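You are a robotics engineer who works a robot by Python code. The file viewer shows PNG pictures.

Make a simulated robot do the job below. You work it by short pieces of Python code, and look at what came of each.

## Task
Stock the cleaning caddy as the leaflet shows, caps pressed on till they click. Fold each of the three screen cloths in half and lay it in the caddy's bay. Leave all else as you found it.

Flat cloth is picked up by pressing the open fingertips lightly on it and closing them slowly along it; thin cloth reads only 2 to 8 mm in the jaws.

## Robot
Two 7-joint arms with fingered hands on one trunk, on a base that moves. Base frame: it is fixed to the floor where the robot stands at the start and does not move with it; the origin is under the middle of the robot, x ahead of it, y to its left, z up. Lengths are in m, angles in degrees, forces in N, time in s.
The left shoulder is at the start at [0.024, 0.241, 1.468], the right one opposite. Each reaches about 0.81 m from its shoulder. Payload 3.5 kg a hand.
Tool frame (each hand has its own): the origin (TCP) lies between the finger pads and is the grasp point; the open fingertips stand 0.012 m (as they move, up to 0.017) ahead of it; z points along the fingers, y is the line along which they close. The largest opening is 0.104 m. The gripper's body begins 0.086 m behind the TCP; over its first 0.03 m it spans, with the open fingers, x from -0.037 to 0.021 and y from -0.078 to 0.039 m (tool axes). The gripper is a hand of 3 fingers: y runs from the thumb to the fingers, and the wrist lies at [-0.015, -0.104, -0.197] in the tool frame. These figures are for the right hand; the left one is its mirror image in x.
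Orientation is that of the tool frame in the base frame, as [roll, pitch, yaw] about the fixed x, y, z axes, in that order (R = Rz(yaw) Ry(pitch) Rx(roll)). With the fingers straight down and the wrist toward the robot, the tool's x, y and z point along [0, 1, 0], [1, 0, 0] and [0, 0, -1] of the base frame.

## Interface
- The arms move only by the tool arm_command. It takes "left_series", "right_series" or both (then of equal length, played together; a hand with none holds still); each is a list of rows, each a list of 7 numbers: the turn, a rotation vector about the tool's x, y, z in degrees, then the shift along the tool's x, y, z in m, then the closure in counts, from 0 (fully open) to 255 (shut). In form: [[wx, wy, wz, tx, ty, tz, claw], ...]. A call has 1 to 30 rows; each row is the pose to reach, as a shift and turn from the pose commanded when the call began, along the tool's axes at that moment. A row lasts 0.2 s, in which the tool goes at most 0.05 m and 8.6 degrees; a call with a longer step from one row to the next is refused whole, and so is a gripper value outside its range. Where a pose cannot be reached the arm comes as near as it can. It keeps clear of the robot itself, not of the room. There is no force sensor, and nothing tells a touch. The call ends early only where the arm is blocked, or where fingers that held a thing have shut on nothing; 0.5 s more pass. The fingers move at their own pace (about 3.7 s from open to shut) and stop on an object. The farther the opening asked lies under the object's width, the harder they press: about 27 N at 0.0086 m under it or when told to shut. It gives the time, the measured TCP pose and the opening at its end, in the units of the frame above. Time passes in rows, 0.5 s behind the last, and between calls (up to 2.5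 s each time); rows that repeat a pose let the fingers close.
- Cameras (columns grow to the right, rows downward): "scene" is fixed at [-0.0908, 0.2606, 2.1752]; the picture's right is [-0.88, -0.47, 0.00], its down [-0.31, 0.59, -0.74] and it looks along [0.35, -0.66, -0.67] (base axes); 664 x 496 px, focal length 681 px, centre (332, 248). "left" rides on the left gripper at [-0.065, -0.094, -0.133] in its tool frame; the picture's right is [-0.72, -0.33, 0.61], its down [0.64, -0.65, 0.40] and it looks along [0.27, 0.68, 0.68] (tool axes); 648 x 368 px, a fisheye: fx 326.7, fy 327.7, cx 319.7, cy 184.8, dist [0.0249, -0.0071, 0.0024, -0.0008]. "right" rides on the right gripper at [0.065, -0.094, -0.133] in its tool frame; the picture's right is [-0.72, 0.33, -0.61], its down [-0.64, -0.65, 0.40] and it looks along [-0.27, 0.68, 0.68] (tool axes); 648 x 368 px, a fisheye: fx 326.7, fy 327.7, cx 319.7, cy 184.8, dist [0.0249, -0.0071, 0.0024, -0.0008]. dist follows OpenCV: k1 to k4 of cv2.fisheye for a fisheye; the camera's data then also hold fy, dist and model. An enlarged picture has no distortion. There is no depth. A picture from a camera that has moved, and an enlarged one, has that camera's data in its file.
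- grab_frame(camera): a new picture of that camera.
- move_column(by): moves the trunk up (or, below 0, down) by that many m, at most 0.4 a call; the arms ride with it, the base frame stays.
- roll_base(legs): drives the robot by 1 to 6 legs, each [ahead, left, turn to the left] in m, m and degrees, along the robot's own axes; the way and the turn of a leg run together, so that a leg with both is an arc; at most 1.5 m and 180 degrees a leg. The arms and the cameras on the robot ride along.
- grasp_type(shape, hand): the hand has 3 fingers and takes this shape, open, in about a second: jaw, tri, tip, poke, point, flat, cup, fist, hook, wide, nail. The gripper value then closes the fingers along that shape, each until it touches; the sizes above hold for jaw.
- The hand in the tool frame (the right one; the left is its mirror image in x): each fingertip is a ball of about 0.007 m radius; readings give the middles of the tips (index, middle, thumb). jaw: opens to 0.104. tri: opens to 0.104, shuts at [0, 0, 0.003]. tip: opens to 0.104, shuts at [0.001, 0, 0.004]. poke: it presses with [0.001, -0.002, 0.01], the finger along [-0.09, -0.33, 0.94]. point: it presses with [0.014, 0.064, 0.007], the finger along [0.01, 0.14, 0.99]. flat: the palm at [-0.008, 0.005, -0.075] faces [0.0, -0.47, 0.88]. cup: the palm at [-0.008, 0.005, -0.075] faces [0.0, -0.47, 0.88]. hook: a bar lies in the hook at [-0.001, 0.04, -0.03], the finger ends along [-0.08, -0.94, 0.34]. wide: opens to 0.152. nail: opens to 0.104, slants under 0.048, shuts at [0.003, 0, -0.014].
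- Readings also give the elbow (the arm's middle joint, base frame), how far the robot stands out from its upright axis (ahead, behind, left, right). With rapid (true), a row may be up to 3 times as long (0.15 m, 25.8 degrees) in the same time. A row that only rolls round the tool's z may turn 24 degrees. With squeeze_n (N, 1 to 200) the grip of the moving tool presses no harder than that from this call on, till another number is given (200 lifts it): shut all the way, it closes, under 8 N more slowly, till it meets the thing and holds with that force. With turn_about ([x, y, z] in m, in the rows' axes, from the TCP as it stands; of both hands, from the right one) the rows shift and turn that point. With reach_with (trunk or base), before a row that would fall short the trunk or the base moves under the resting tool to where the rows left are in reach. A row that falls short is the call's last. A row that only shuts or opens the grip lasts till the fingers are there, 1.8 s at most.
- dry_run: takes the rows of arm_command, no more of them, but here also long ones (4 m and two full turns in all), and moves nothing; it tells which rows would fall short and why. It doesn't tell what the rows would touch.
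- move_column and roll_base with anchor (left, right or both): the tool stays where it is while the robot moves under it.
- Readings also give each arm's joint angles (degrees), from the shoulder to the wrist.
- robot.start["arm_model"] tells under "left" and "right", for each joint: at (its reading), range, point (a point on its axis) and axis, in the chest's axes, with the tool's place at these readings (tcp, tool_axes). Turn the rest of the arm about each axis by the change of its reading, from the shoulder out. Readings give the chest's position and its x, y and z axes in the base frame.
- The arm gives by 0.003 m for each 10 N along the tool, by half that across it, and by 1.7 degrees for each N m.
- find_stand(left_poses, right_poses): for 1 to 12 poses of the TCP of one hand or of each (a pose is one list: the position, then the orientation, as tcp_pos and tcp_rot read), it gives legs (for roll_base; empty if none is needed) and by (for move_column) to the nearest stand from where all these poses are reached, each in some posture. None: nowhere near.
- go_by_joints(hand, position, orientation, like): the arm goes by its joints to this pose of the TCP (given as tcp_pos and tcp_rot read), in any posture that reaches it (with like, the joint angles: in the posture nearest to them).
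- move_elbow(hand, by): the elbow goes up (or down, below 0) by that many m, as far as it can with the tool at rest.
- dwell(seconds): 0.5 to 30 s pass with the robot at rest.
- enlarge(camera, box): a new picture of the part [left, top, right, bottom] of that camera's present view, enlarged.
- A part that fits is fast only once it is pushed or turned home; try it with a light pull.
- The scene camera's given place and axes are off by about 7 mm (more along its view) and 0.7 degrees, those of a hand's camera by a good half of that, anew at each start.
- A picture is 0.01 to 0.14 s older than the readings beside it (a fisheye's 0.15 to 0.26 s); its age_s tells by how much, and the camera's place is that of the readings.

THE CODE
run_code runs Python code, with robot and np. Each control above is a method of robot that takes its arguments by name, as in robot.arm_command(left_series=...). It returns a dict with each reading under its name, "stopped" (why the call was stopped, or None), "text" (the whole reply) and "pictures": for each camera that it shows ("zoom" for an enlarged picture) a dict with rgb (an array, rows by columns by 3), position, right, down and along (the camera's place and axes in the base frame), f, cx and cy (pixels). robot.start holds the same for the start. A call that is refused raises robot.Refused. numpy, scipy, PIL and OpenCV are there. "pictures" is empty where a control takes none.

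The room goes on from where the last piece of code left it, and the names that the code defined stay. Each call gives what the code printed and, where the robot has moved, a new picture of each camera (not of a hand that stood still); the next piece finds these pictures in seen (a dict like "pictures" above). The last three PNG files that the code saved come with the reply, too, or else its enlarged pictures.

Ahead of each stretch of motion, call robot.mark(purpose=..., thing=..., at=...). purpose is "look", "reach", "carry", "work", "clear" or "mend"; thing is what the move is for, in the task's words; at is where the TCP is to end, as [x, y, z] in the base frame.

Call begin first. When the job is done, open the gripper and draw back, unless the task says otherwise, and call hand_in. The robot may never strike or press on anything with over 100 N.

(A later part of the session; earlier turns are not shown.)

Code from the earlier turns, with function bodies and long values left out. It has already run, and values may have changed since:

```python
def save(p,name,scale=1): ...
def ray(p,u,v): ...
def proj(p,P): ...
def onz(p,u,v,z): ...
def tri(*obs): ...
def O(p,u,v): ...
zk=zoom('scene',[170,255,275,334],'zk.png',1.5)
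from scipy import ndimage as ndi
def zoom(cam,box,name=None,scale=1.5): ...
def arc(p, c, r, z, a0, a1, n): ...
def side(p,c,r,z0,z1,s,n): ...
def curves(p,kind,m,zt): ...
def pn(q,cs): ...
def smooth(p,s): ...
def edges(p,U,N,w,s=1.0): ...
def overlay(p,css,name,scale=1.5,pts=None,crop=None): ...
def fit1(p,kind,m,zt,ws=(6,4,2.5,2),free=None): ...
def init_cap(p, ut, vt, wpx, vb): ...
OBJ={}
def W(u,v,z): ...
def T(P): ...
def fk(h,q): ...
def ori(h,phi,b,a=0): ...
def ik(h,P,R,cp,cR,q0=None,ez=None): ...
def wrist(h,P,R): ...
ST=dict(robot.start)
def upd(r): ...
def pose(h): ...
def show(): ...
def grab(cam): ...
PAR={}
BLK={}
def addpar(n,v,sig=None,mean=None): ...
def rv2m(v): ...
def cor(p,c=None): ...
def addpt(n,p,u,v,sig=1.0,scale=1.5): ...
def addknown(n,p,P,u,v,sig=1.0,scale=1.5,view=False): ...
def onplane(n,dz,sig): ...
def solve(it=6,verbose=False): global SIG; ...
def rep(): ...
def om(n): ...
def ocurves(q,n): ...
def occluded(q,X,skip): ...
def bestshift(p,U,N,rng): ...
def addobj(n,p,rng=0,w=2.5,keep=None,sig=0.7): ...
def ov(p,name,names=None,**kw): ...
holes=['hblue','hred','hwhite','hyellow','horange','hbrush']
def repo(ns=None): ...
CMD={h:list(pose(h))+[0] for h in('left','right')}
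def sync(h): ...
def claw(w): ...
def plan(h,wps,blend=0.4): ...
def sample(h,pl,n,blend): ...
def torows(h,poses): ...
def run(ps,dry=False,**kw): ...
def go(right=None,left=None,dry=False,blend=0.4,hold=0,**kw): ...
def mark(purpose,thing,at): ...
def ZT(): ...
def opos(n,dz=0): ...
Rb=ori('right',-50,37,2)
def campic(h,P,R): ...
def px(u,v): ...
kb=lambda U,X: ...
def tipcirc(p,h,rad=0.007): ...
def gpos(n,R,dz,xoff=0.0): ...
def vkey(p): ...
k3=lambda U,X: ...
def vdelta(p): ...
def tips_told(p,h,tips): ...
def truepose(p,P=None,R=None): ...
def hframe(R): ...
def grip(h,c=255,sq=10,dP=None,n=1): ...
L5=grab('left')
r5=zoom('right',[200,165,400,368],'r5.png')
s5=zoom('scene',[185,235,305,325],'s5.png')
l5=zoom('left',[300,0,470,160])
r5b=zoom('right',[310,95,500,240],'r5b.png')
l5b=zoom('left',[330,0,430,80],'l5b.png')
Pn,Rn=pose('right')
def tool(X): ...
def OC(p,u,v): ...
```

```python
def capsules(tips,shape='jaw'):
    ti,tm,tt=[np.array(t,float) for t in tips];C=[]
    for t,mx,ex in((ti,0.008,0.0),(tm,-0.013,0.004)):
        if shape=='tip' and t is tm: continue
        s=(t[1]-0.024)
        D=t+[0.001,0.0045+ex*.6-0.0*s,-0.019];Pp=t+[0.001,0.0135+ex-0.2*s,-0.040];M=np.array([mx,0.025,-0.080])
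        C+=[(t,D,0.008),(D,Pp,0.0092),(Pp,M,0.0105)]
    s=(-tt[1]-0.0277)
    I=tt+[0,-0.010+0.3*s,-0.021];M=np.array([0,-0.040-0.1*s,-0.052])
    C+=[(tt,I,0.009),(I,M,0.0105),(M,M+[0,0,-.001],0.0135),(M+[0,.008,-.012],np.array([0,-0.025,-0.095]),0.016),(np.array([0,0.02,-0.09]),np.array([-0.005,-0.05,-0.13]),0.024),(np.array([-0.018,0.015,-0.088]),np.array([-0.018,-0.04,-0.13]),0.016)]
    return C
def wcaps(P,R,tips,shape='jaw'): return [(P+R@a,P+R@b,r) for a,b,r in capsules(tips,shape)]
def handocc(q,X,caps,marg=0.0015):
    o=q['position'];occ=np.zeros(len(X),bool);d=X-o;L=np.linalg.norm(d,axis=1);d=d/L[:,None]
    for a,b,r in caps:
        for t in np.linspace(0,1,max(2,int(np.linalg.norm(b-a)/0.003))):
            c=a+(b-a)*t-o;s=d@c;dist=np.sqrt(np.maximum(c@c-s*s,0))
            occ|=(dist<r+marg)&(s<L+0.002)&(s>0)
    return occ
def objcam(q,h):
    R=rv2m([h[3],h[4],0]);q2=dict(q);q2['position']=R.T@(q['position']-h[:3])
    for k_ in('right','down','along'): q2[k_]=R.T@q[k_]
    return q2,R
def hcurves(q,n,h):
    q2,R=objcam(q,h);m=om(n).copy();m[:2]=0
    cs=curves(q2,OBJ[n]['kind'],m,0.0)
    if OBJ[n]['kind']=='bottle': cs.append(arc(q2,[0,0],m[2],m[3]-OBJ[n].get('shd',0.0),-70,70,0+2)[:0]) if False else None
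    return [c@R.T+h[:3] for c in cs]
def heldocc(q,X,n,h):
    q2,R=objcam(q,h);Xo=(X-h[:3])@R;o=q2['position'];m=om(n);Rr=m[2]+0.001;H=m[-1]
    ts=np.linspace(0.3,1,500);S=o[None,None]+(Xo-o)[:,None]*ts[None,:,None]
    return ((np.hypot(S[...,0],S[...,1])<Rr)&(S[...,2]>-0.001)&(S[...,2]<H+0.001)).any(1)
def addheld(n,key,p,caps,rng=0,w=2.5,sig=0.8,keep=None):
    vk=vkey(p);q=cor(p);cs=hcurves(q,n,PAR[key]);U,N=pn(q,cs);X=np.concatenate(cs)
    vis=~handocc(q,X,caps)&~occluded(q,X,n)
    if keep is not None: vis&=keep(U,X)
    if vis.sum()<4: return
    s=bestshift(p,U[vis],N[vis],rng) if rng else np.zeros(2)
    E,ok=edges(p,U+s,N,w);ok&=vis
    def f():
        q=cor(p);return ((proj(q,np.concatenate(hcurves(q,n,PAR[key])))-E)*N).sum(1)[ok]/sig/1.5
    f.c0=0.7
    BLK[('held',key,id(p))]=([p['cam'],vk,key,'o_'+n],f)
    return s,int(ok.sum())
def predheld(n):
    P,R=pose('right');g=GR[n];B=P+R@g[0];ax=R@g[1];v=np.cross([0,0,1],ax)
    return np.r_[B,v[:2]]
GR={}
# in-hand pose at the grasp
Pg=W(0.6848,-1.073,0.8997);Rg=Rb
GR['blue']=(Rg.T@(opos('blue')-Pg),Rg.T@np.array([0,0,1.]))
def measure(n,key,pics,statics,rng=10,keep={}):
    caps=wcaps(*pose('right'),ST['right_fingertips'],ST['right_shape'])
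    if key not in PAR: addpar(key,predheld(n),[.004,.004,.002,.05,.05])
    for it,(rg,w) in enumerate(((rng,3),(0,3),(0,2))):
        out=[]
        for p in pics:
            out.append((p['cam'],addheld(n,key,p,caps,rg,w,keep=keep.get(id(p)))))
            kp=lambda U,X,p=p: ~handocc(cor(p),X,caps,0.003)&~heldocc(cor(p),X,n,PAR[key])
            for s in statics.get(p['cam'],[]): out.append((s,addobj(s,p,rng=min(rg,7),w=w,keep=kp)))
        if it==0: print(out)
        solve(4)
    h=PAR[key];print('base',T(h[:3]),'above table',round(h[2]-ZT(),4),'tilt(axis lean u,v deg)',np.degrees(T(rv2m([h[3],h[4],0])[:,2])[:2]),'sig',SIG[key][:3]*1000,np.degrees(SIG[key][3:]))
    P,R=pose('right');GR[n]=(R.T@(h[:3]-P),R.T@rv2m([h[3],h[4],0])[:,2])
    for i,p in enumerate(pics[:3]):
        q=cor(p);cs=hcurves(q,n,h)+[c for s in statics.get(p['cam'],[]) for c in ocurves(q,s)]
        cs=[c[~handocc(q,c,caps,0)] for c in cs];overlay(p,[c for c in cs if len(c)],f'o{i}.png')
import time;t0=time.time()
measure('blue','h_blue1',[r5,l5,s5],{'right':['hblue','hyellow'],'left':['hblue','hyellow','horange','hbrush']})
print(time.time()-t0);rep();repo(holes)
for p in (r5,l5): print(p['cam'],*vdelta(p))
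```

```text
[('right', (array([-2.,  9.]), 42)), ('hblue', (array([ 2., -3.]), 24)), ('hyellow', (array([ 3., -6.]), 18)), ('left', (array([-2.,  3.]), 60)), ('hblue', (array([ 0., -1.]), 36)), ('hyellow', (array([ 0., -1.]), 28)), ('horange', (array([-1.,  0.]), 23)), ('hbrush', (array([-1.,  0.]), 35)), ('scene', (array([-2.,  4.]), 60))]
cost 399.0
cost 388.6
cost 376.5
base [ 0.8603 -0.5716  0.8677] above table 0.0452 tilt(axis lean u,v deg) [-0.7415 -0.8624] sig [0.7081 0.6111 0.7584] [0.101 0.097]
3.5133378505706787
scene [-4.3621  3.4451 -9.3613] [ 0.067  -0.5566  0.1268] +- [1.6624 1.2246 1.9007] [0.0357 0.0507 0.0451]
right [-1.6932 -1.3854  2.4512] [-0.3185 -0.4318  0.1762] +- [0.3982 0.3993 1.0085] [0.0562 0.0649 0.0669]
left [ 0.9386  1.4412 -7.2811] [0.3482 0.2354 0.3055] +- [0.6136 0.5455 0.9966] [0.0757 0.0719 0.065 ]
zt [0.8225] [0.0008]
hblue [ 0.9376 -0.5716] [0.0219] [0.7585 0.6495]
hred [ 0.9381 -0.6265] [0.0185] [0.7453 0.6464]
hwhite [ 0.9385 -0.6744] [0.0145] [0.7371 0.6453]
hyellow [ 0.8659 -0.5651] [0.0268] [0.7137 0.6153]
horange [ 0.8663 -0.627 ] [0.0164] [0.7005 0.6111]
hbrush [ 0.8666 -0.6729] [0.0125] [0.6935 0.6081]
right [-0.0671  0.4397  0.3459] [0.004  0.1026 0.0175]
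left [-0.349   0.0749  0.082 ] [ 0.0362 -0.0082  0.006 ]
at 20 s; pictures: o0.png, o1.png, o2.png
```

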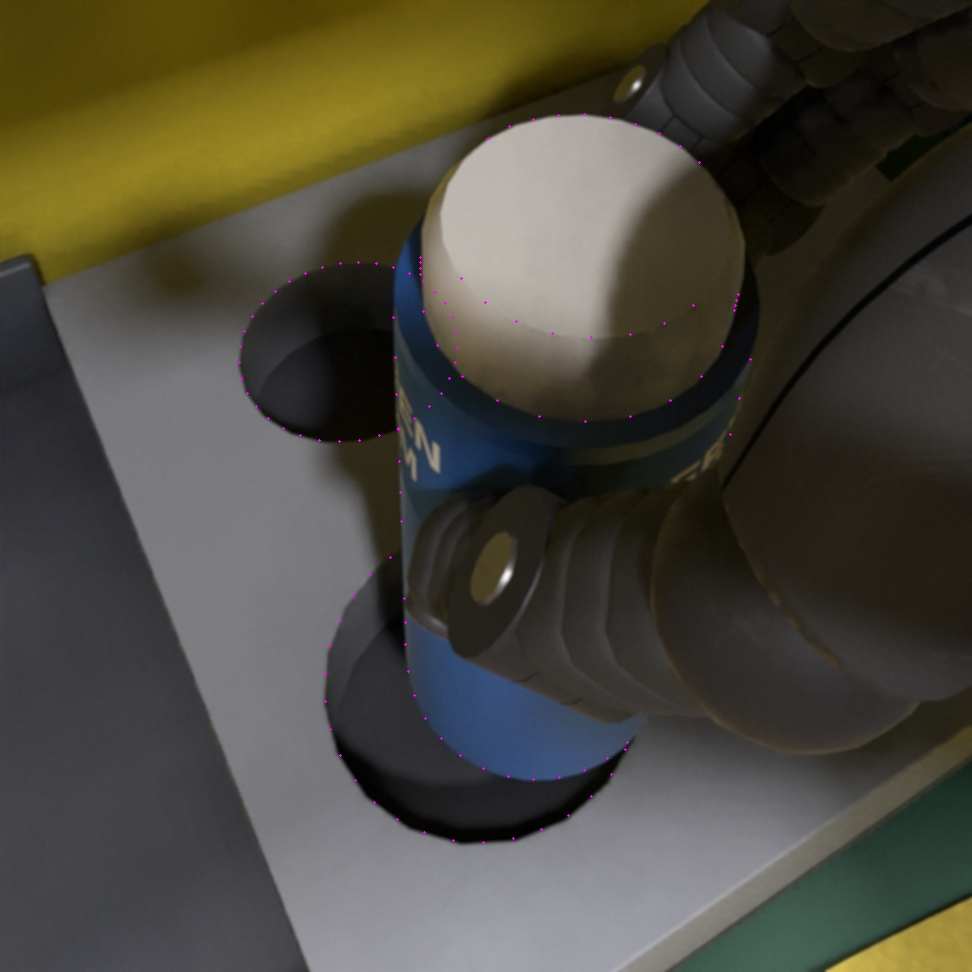

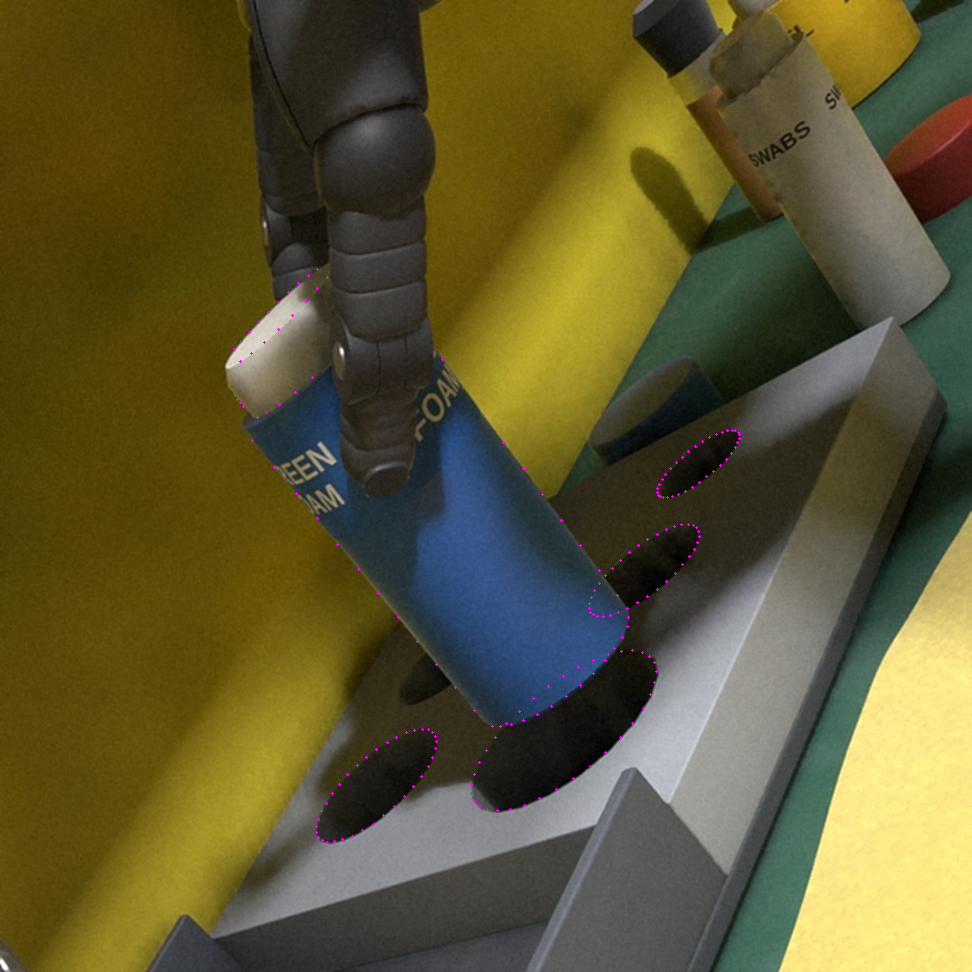

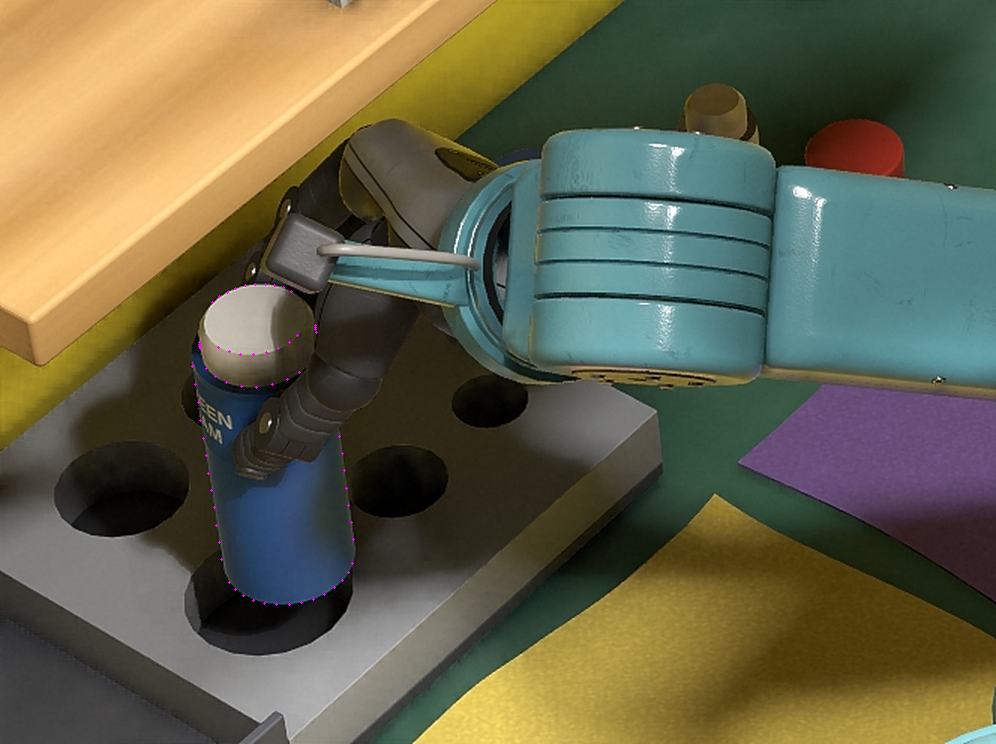

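```python
WALL=0.985
def clear(P,R,tips,shape='jaw',skip=()):
    res={}
    for a,b,r in wcaps(P,R,tips,shape):
        S=a+np.outer(np.linspace(0,1,10),b-a);St=T(S)
        def put(n,d): res[n]=min(res.get(n,9),float(d.min()-r))
        put('wall',WALL-St[:,0]);put('table',S[:,2]-ZT())
        d=np.maximum(np.maximum([0.818,-0.703,0]-St,St-[0.985,-0.52,ZT()+0.031]),0);put('block',np.linalg.norm(d,axis=1))
        for n,o in OBJ.items():
            if n in skip or o['kind']=='hole' or o.get('gone'): continue
            m=om(n);z0=ZT()+o.get('dz',0);rho=np.hypot(S[:,0]-m[0],S[:,1]-m[1])
            parts=[(m[2],m[3]),(m[4],m[6])] if o['kind']=='bottle' else [(m[2]+(0.003 if o['kind']=='brush' else 0),m[3])]
            for Rr,H in parts: put(n,np.hypot(np.maximum(rho-Rr,0),np.maximum(S[:,2]-z0-H,0)))
    res['shelf']=1.177-(wrist('right',P,R)[2]+0.052)
    return {k_:round(v*1000,1) for k_,v in res.items() if v<0.04}
def tipsat(w): return [[0.006,w/2+.0065,0.0042],[-0.0108,w/2+.0065,0.004],[0,-w/2-.0075,0.003]]
def place(n,B,Rref=None):
    P,R=pose('right');R=R if Rref is None else Rref
    ax=R@GR[n][1];v=np.cross(ax,[0,0,1]);R2=rv2m(v/np.linalg.norm(v)*np.arcsin(np.linalg.norm(v)))@R
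    return B-R2@GR[n][0],R2
Pt,Rt=place('blue',opos('hblue',0.036))
print(T(Pt),clear(Pt,Rt,tipsat(0.056)))
mark('carry','blue screen foam bottle',Pt-[0,0,0.031])
go(right=[dict(P=Pt+[0,0,0.007],R=Rt,v=0.12),dict(P=Pt,v=0.05)])
def zat(cam,P,half,name=None):
    # enlarged picture about a world point, half = half size in m
    p=grab(cam);q=cor(p);uv=proj(q,P);d=np.linalg.norm(P-q['position'])
    if cam=='scene':
        w=max(55,half*p['f']/d*1.34);box=[uv[0]-w,uv[1]-w*.747,uv[0]+w,uv[1]+w*.747];lim=(664,496)
    else:
        w=max(40,half*p['f']/d);box=[uv[0]-w,uv[1]-w,uv[0]+w,uv[1]+w];lim=(648,368)
    box=[max(box[0],0),max(box[1],0),min(box[2],lim[0]),min(box[3],lim[1])]
    return zoom(cam,box,name)
r6=zoom('right',[215,170,405,368]);l6=zat('left',opos('hblue',0.075),0.085);s6=zat('scene',opos('hblue',0.06),0.05)
measure('blue','h_blue2',[r6,l6,s6],{'right':['hblue','hyellow'],'left':['hblue','hyellow','horange','hbrush','hred']},rng=5)
repo(['hblue'])
```

```text
[ 0.9381 -0.5741  0.9355] {'wall': 11.0}
right at [ 0.9387 -0.5743  0.9349] err mm [ 0.5 -0.2 -0.6] deg [ 0.15 -0.17 -0.02] open 0.0351 elb [ 0.5956 -0.7888  1.041 ] chest z 1.2379 t 21.2
[('right', (array([ 1., -2.]), 53)), ('hblue', (array([-4., -4.]), 11)), ('hyellow', (array([-5., -5.]), 6)), ('left', (array([ 2., -3.]), 56)), ('hblue', (array([0., 0.]), 20)), ('hyellow', (array([1., 1.]), 23)), ('horange', (array([-1.,  1.]), 10)), ('hbrush', (array([-5., -5.]), 0)), ('hred', (array([0., 1.]), 32)), ('scene', (array([1., 0.]), 38))]
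cost 431.8
cost 431.5
cost 418.3
base [ 0.9381 -0.5722  0.8582] above table 0.0359 tilt(axis lean u,v deg) [-0.3457 -0.1206] sig [0.6739 0.5921 0.7003] [0.1059 0.1029]
hblue [ 0.9382 -0.5717] [0.022] [0.6739 0.592 ]
at 21 s; pictures: scene, right, o0.png, o1.png, o2.png
```

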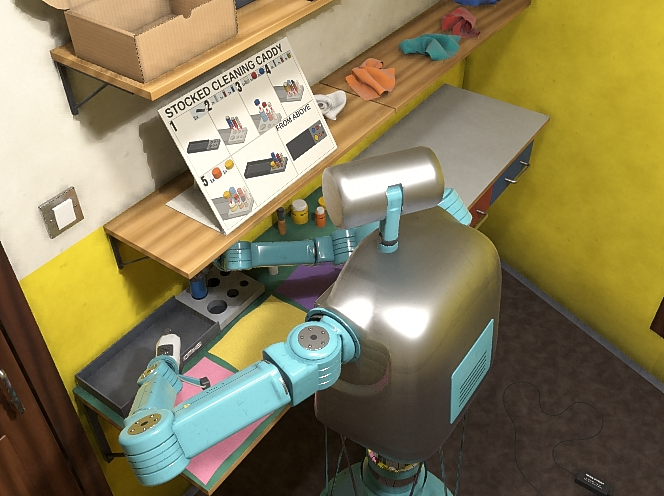

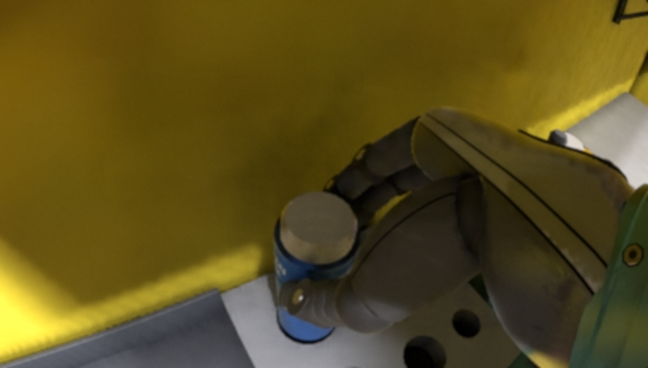

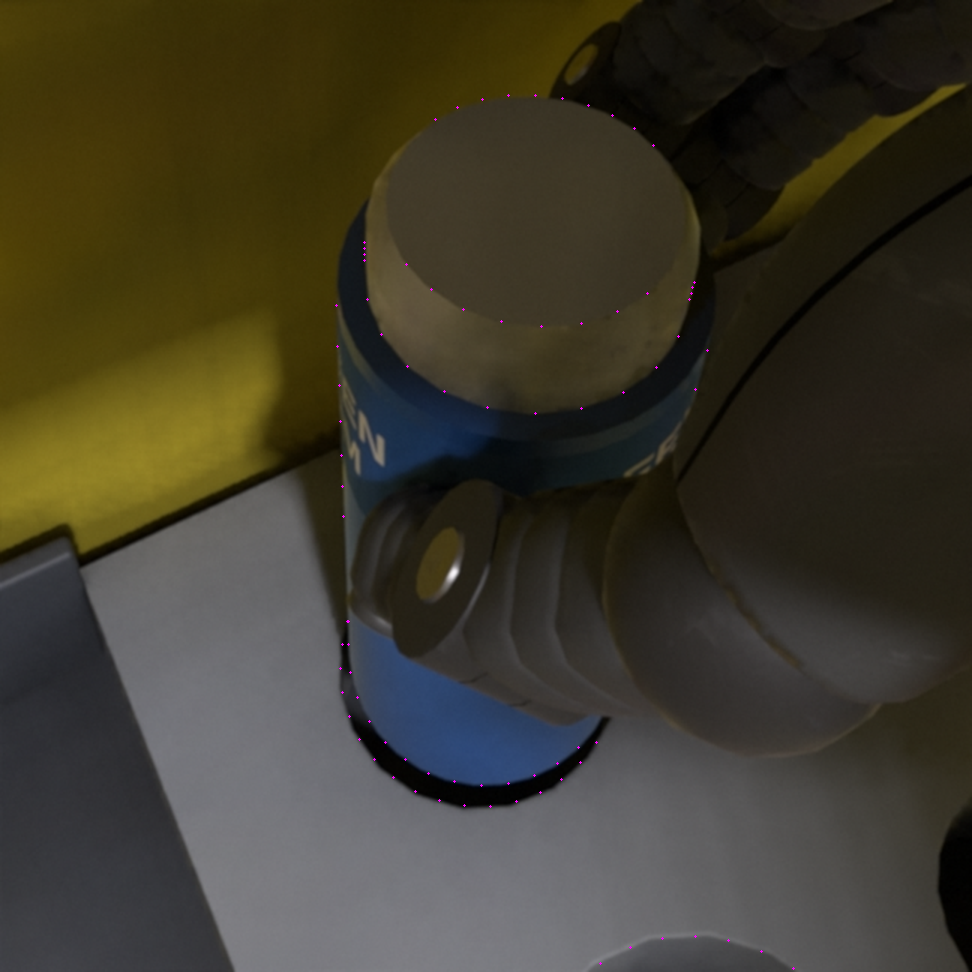

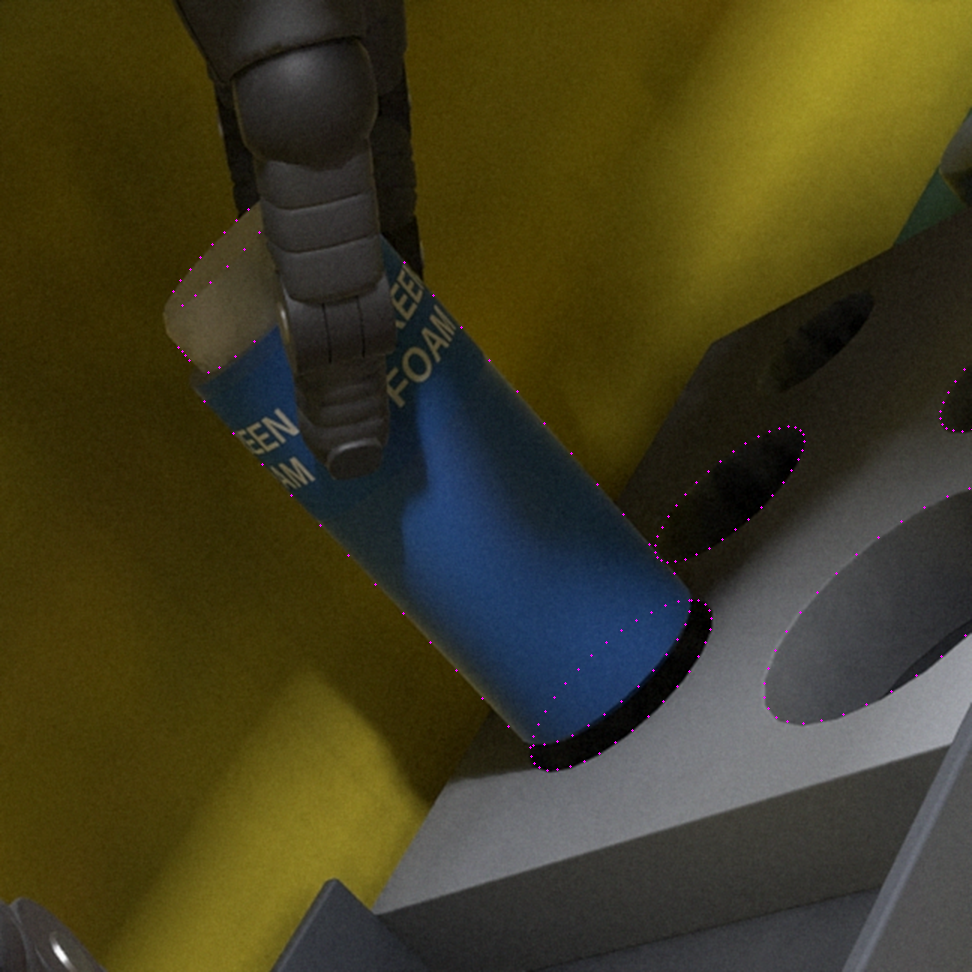

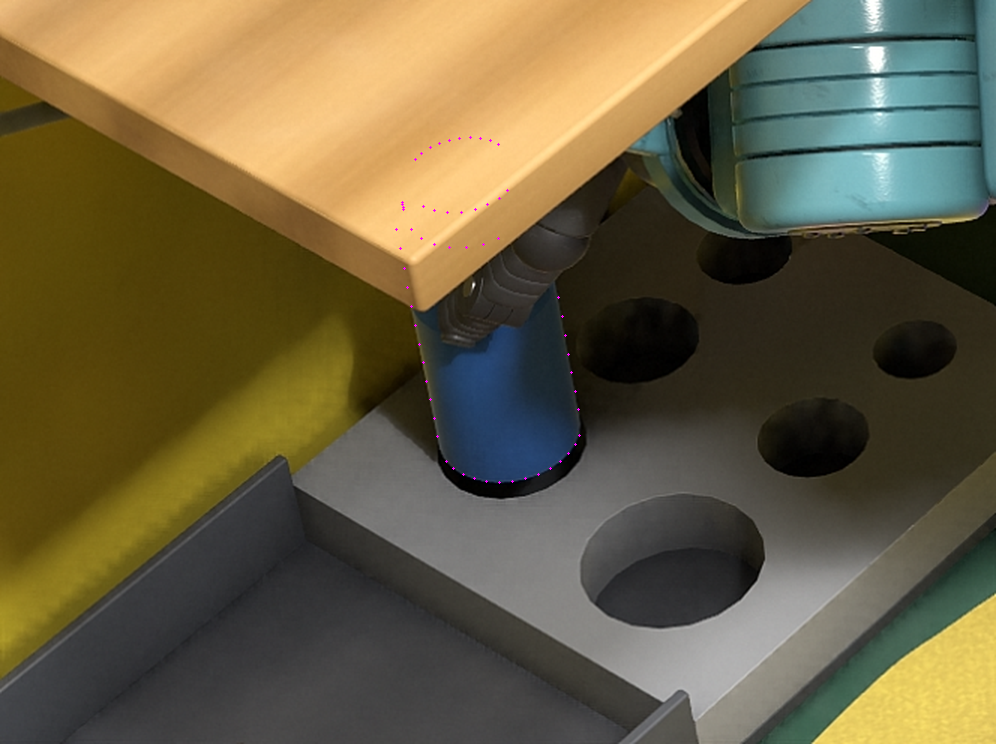

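```python
def insert(n,key,hole,floor=0.0045,extra=0.0):
    h=PAR[key];d=opos(hole,floor)-h[:3];P,R,c=CMD['right']
    print('move',T(d)*1000)
    go(right=[dict(P=P+[d[0],d[1],-0.002],t=0.2),dict(P=P+d-[0,0,extra],v=0.04)])
mark('carry','blue screen foam bottle',CMD['right'][0]-[0,0,0.031])
insert('blue','h_blue2','hblue')
l7=zat('left',opos('hblue',0.06),0.085)
OBJ['blue']['start']=PAR['o_blue'].copy()
overlay(l7,hcurves(cor(l7),'blue',np.r_[opos('hblue',0.005),0,0]),'o1.png')
```

```text
move [  0.0706   0.5205 -31.4158]
right at [ 0.9382 -0.5735  0.9064] err mm [0.  0.  2.3] deg [ 0.17 -0.56  0.1 ] open 0.0362 elb [ 0.5871 -0.7859  1.033 ] chest z 1.238 t 22.9
at 23 s; pictures: scene, right, o1.png
```

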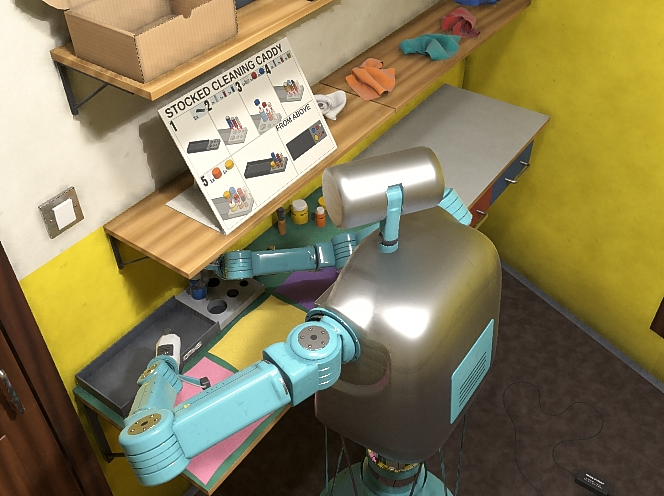

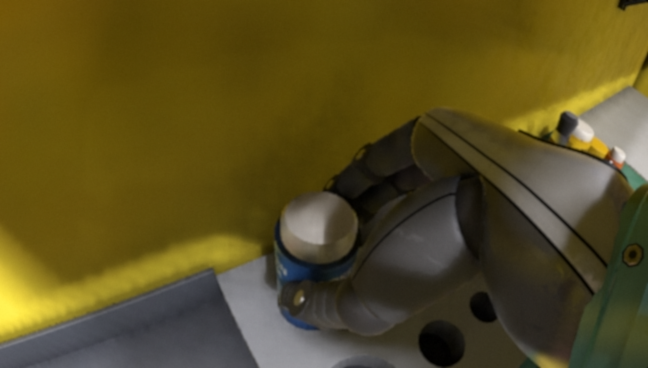

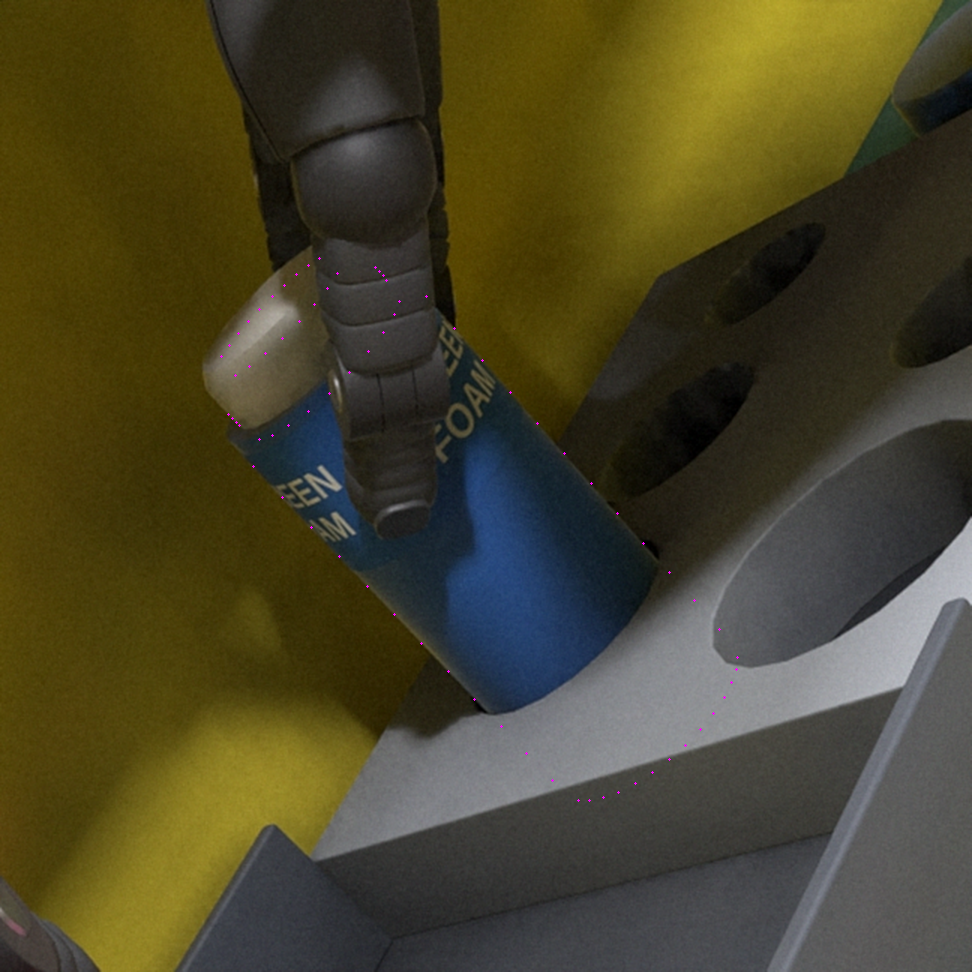

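```python
def scan(p,fn,vals):
    q=cor(p);im=smooth(p,0.8);out=[]
    for v in vals:
        U,N=pn(q,[fn(q,v)])
        a=np.stack([ndi.map_coordinates(im[...,c],[(U+N)[:,1],(U+N)[:,0]],order=1) for c in range(3)],-1);b=np.stack([ndi.map_coordinates(im[...,c],[(U-N)[:,1],(U-N)[:,0]],order=1) for c in range(3)],-1)
        out.append(np.linalg.norm((a-b).mean(0)))
    return vals[int(np.argmax(out))],round(max(out),1)
vals=np.arange(0,0.014,0.0002)
for p,n in((zk,'hyellow'),(zk,'hblue'),(zk,'hred'),(s6,'hyellow')):
    m=om(n);print(n,scan(p,lambda q,v:arc(q,m[:2],m[2],ZT()+v,150,210,20),vals))
print(PAR['hh'])
r7=zoom('right',[215,170,405,368])
measure('blue','h_blue3',[r7,l7],{'right':['hblue'],'left':['hyellow','hred']},rng=3,keep={id(r7):lambda U,X:X[:,2]>ZT()+0.036,id(l7):lambda U,X:X[:,2]>ZT()+0.036})
```

```text
hyellow (np.float64(0.0074), np.float64(33.9))
hblue (np.float64(0.007200000000000001), np.float64(41.4))
hred (np.float64(0.0074), np.float64(40.2))
hyellow (np.float64(0.0074), np.float64(28.9))
[0.0305]
[('right', (array([-2., -3.]), 41)), ('hblue', None), ('left', (array([-3.,  0.]), 36)), ('hyellow', (array([0., 0.]), 29)), ('hred', (array([-1.,  0.]), 29))]
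cost 439.7
cost 442.4
cost 432.8
base [ 0.9383 -0.5714  0.83  ] above table 0.0078 tilt(axis lean u,v deg) [-0.2303  0.0782] sig [0.8269 0.7986 0.668 ] [0.1867 0.2292]
at 23 s; pictures: o0.png, o1.png
```

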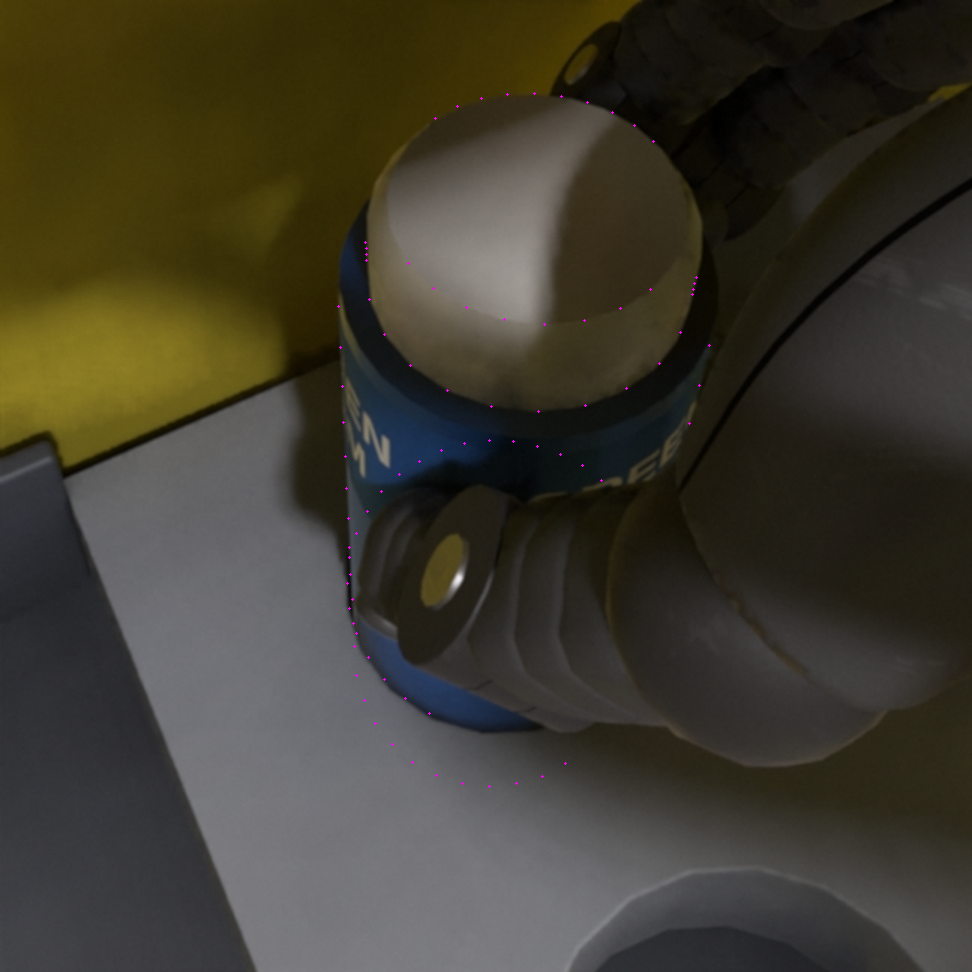

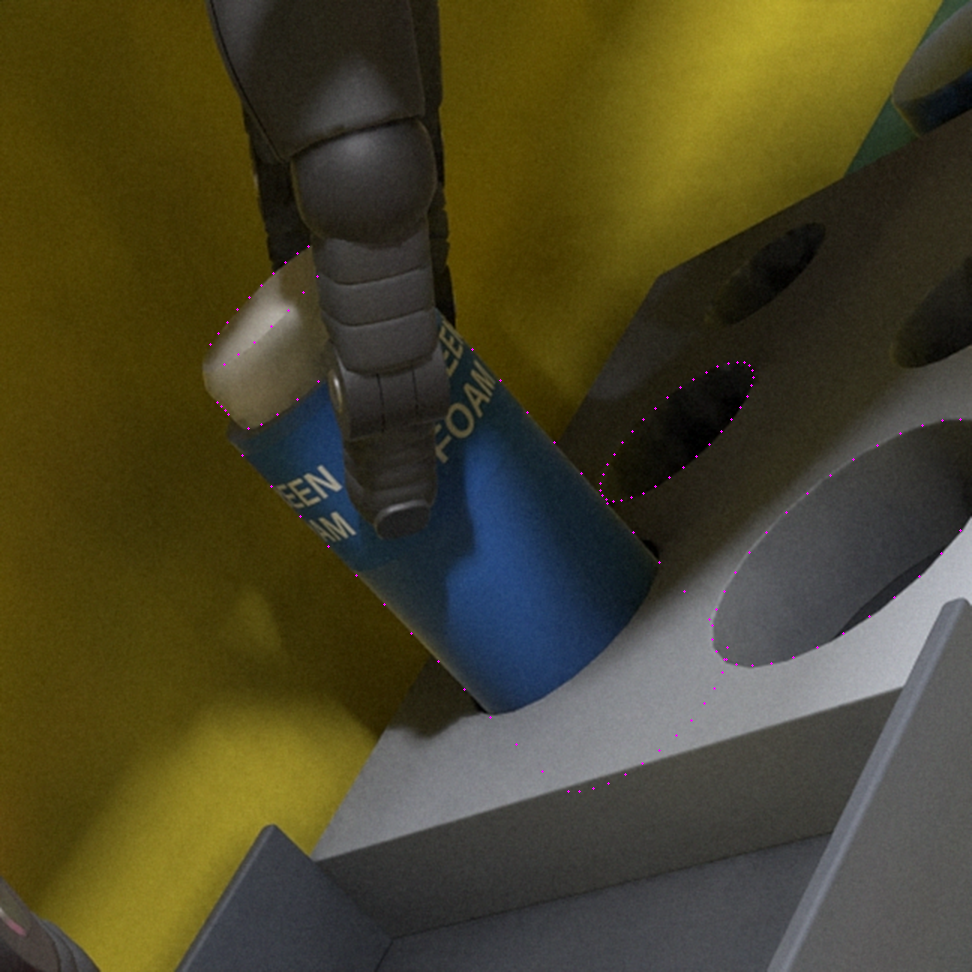

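```python
FLOOR=0.0075
def placed(n,xy,dz=FLOOR,name=None):
    nn=name or n+'C';m=PAR['o_'+n].copy();m[:2]=xy
    OBJ[nn]=dict(kind=OBJ[n]['kind'],dz=dz);addpar('o_'+nn,m,[.001,.001]+[.0002]*(len(m)-2));OBJ[n]['gone']=True
placed('blue',PAR['h_blue3'][:2])
for phi in(-35,-45,-55):
    R=ori('right',phi,37,2)
    print(phi,'red',clear(opos('hred',FLOOR+0.064),R,tipsat(0.046)),'white',clear(opos('hwhite',FLOOR+0.069),R,tipsat(0.040)))
def pathclear(ps,w,shape='jaw',skip=()):
    out={}
    for P,R,c in ps:
        for k_,v in clear(P,R,tipsat(0.104*(1-c/255) if w is None else w),shape,skip).items():
            if k_=='shelf' and T(wrist('right',P,R))[0]<0.72-0.06: continue
            out[k_]=min(out.get(k_,99),v)
    return out
def preview(wps,w=None,shape='jaw',skip=(),blend=0.4):
    pl=plan('right',wps);n=int(np.ceil((pl[0][-1]+blend)/0.2))
    ps=sample('right',pl,n,blend);fine=[]
    for a,b in zip([tuple(CMD['right'])]+ps[:-1],ps): fine+=[((a[0]+b[0])/2,b[1],(a[2]+b[2])/2),b]
    print('clearances',pathclear(fine,w,shape,skip))
def release(w,thing,up=0.0):
    P,R,c=CMD['right'];mark('clear',thing,P+[0,0,up])
    run({'right':[(P+[0,0,up],R,claw(w))]*3})
release(0.056,'blue screen foam bottle',0.002)
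Rr=ori('right',-48,37,2);Gr=gpos('red',Rr,0.064,0.0005);Hr=Gr-0.05*Rr[:,2]
P,R,_=CMD['right']
wp=[dict(P=P-0.05*R[:,2],v=0.12),dict(P=W(0.80,-0.66,0.96),v=0.22),dict(P=W(0.63,-1.05,0.955),R=Rr,v=0.23),dict(P=Hr,v=0.15)]
preview(wp)
```

```text
-35 red {'wall': 10.1, 'block': 23.8, 'blueC': 13.2} white {'wall': 12.3, 'block': 28.7}
-45 red {'wall': 12.5, 'block': 23.8, 'blueC': 8.0} white {'wall': 14.3, 'block': 28.7}
-55 red {'wall': 15.6, 'block': 23.8, 'blueC': 3.2} white {'wall': 17.0, 'block': 28.7}
right at [ 0.938  -0.5735  0.9052] err mm [-0.2  0.  -0.9] deg [ 0.03 -0.28 -0.04] open 0.0527 elb [ 0.5879 -0.7848  1.033 ] chest z 1.2379 t 24.0
clearances {'wall': 12.5, 'block': 39.0, 'blueC': 3.9, 'shelf': np.float64(22.9), 'red': 7.6}
at 24 s; pictures: scene, right
```

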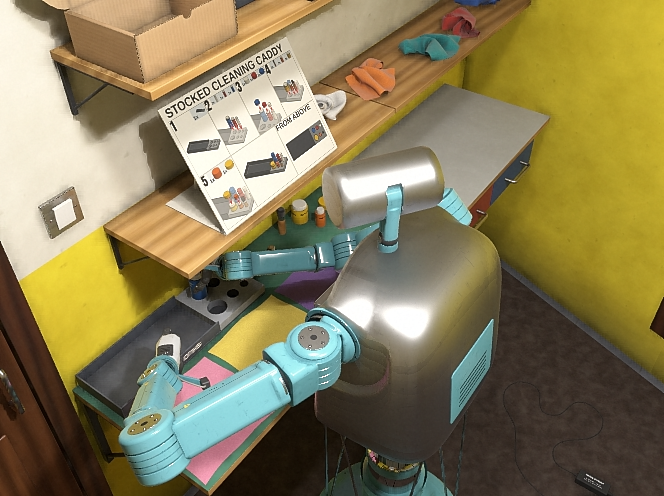

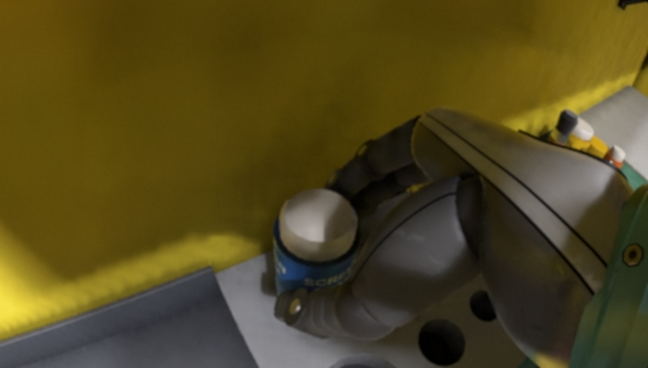

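```python
Rr=ori('right',-41,37,2);Gr=gpos('red',Rr,0.064,0.0005);Hr=Gr-0.05*Rr[:,2]
P,R,_=CMD['right']
wp=[dict(P=P-0.06*R[:,2],v=0.12),dict(P=W(0.80,-0.66,0.96),v=0.22),dict(P=W(0.62,-1.05,0.955),R=Rr,v=0.23),dict(P=Hr,v=0.15)]
preview(wp)
mark('reach','red alcohol bottle',Gr)
go(right=wp)
def look(n,others=(),name='o0.png',half=0.06,rng=10):
    m=om(n);p=zat('right',opos(n,OBJ[n].get('dz',0)+m[-1]/2),half)
    caps=wcaps(*pose('right'),ST['right_fingertips'],ST['right_shape'])
    pics=[(p,n)]+[(zat('right',opos(o,om(o)[-1]/2+OBJ[o].get('dz',0)),0.05),o) for o in others]
    for rg,w in((rng,3),(0,3),(0,2)):
        o_=[addobj(o,pp,rng=rg,w=w,keep=lambda U,X,pp=pp:~handocc(cor(pp),X,caps,0.003)&(X[:,2]>ZT()+(0.032 if OBJ[o].get('dz',0)>0 else -1))) for pp,o in pics]
        if rg: print(o_)
        solve(3)
    ov(p,name,[n]);print('view delta',*vdelta(p));repo([n])
    Pt,_=truepose(p);return p,pose('right')[0]-Pt   # told minus true
p8,dtold=look('red',['orcap','whitecap'])
print(T(dtold)*1000)
```

```text
clearances {'wall': 12.4, 'block': 38.9, 'blueC': 3.9, 'shelf': np.float64(19.8), 'red': 7.9}
right at [ 0.7294 -0.8156  0.9574] err mm [131.3 331.9  31.2] deg [ 0.01  0.42 -5.16] open 0.0554 elb [ 0.4194 -1.066   1.065 ] chest z 1.2374 t 26.7
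[None, None, None]
cost 432.8
cost 432.8
cost 432.8
view delta [0. 0. 0.] [0. 0. 0.]
red [ 0.6192 -1.1253] [0.0173 0.0756 0.0142 0.0122 0.0908] [0.6368 0.6964]
[0. 0. 0.]
at 27 s; pictures: scene, right, o0.png
```

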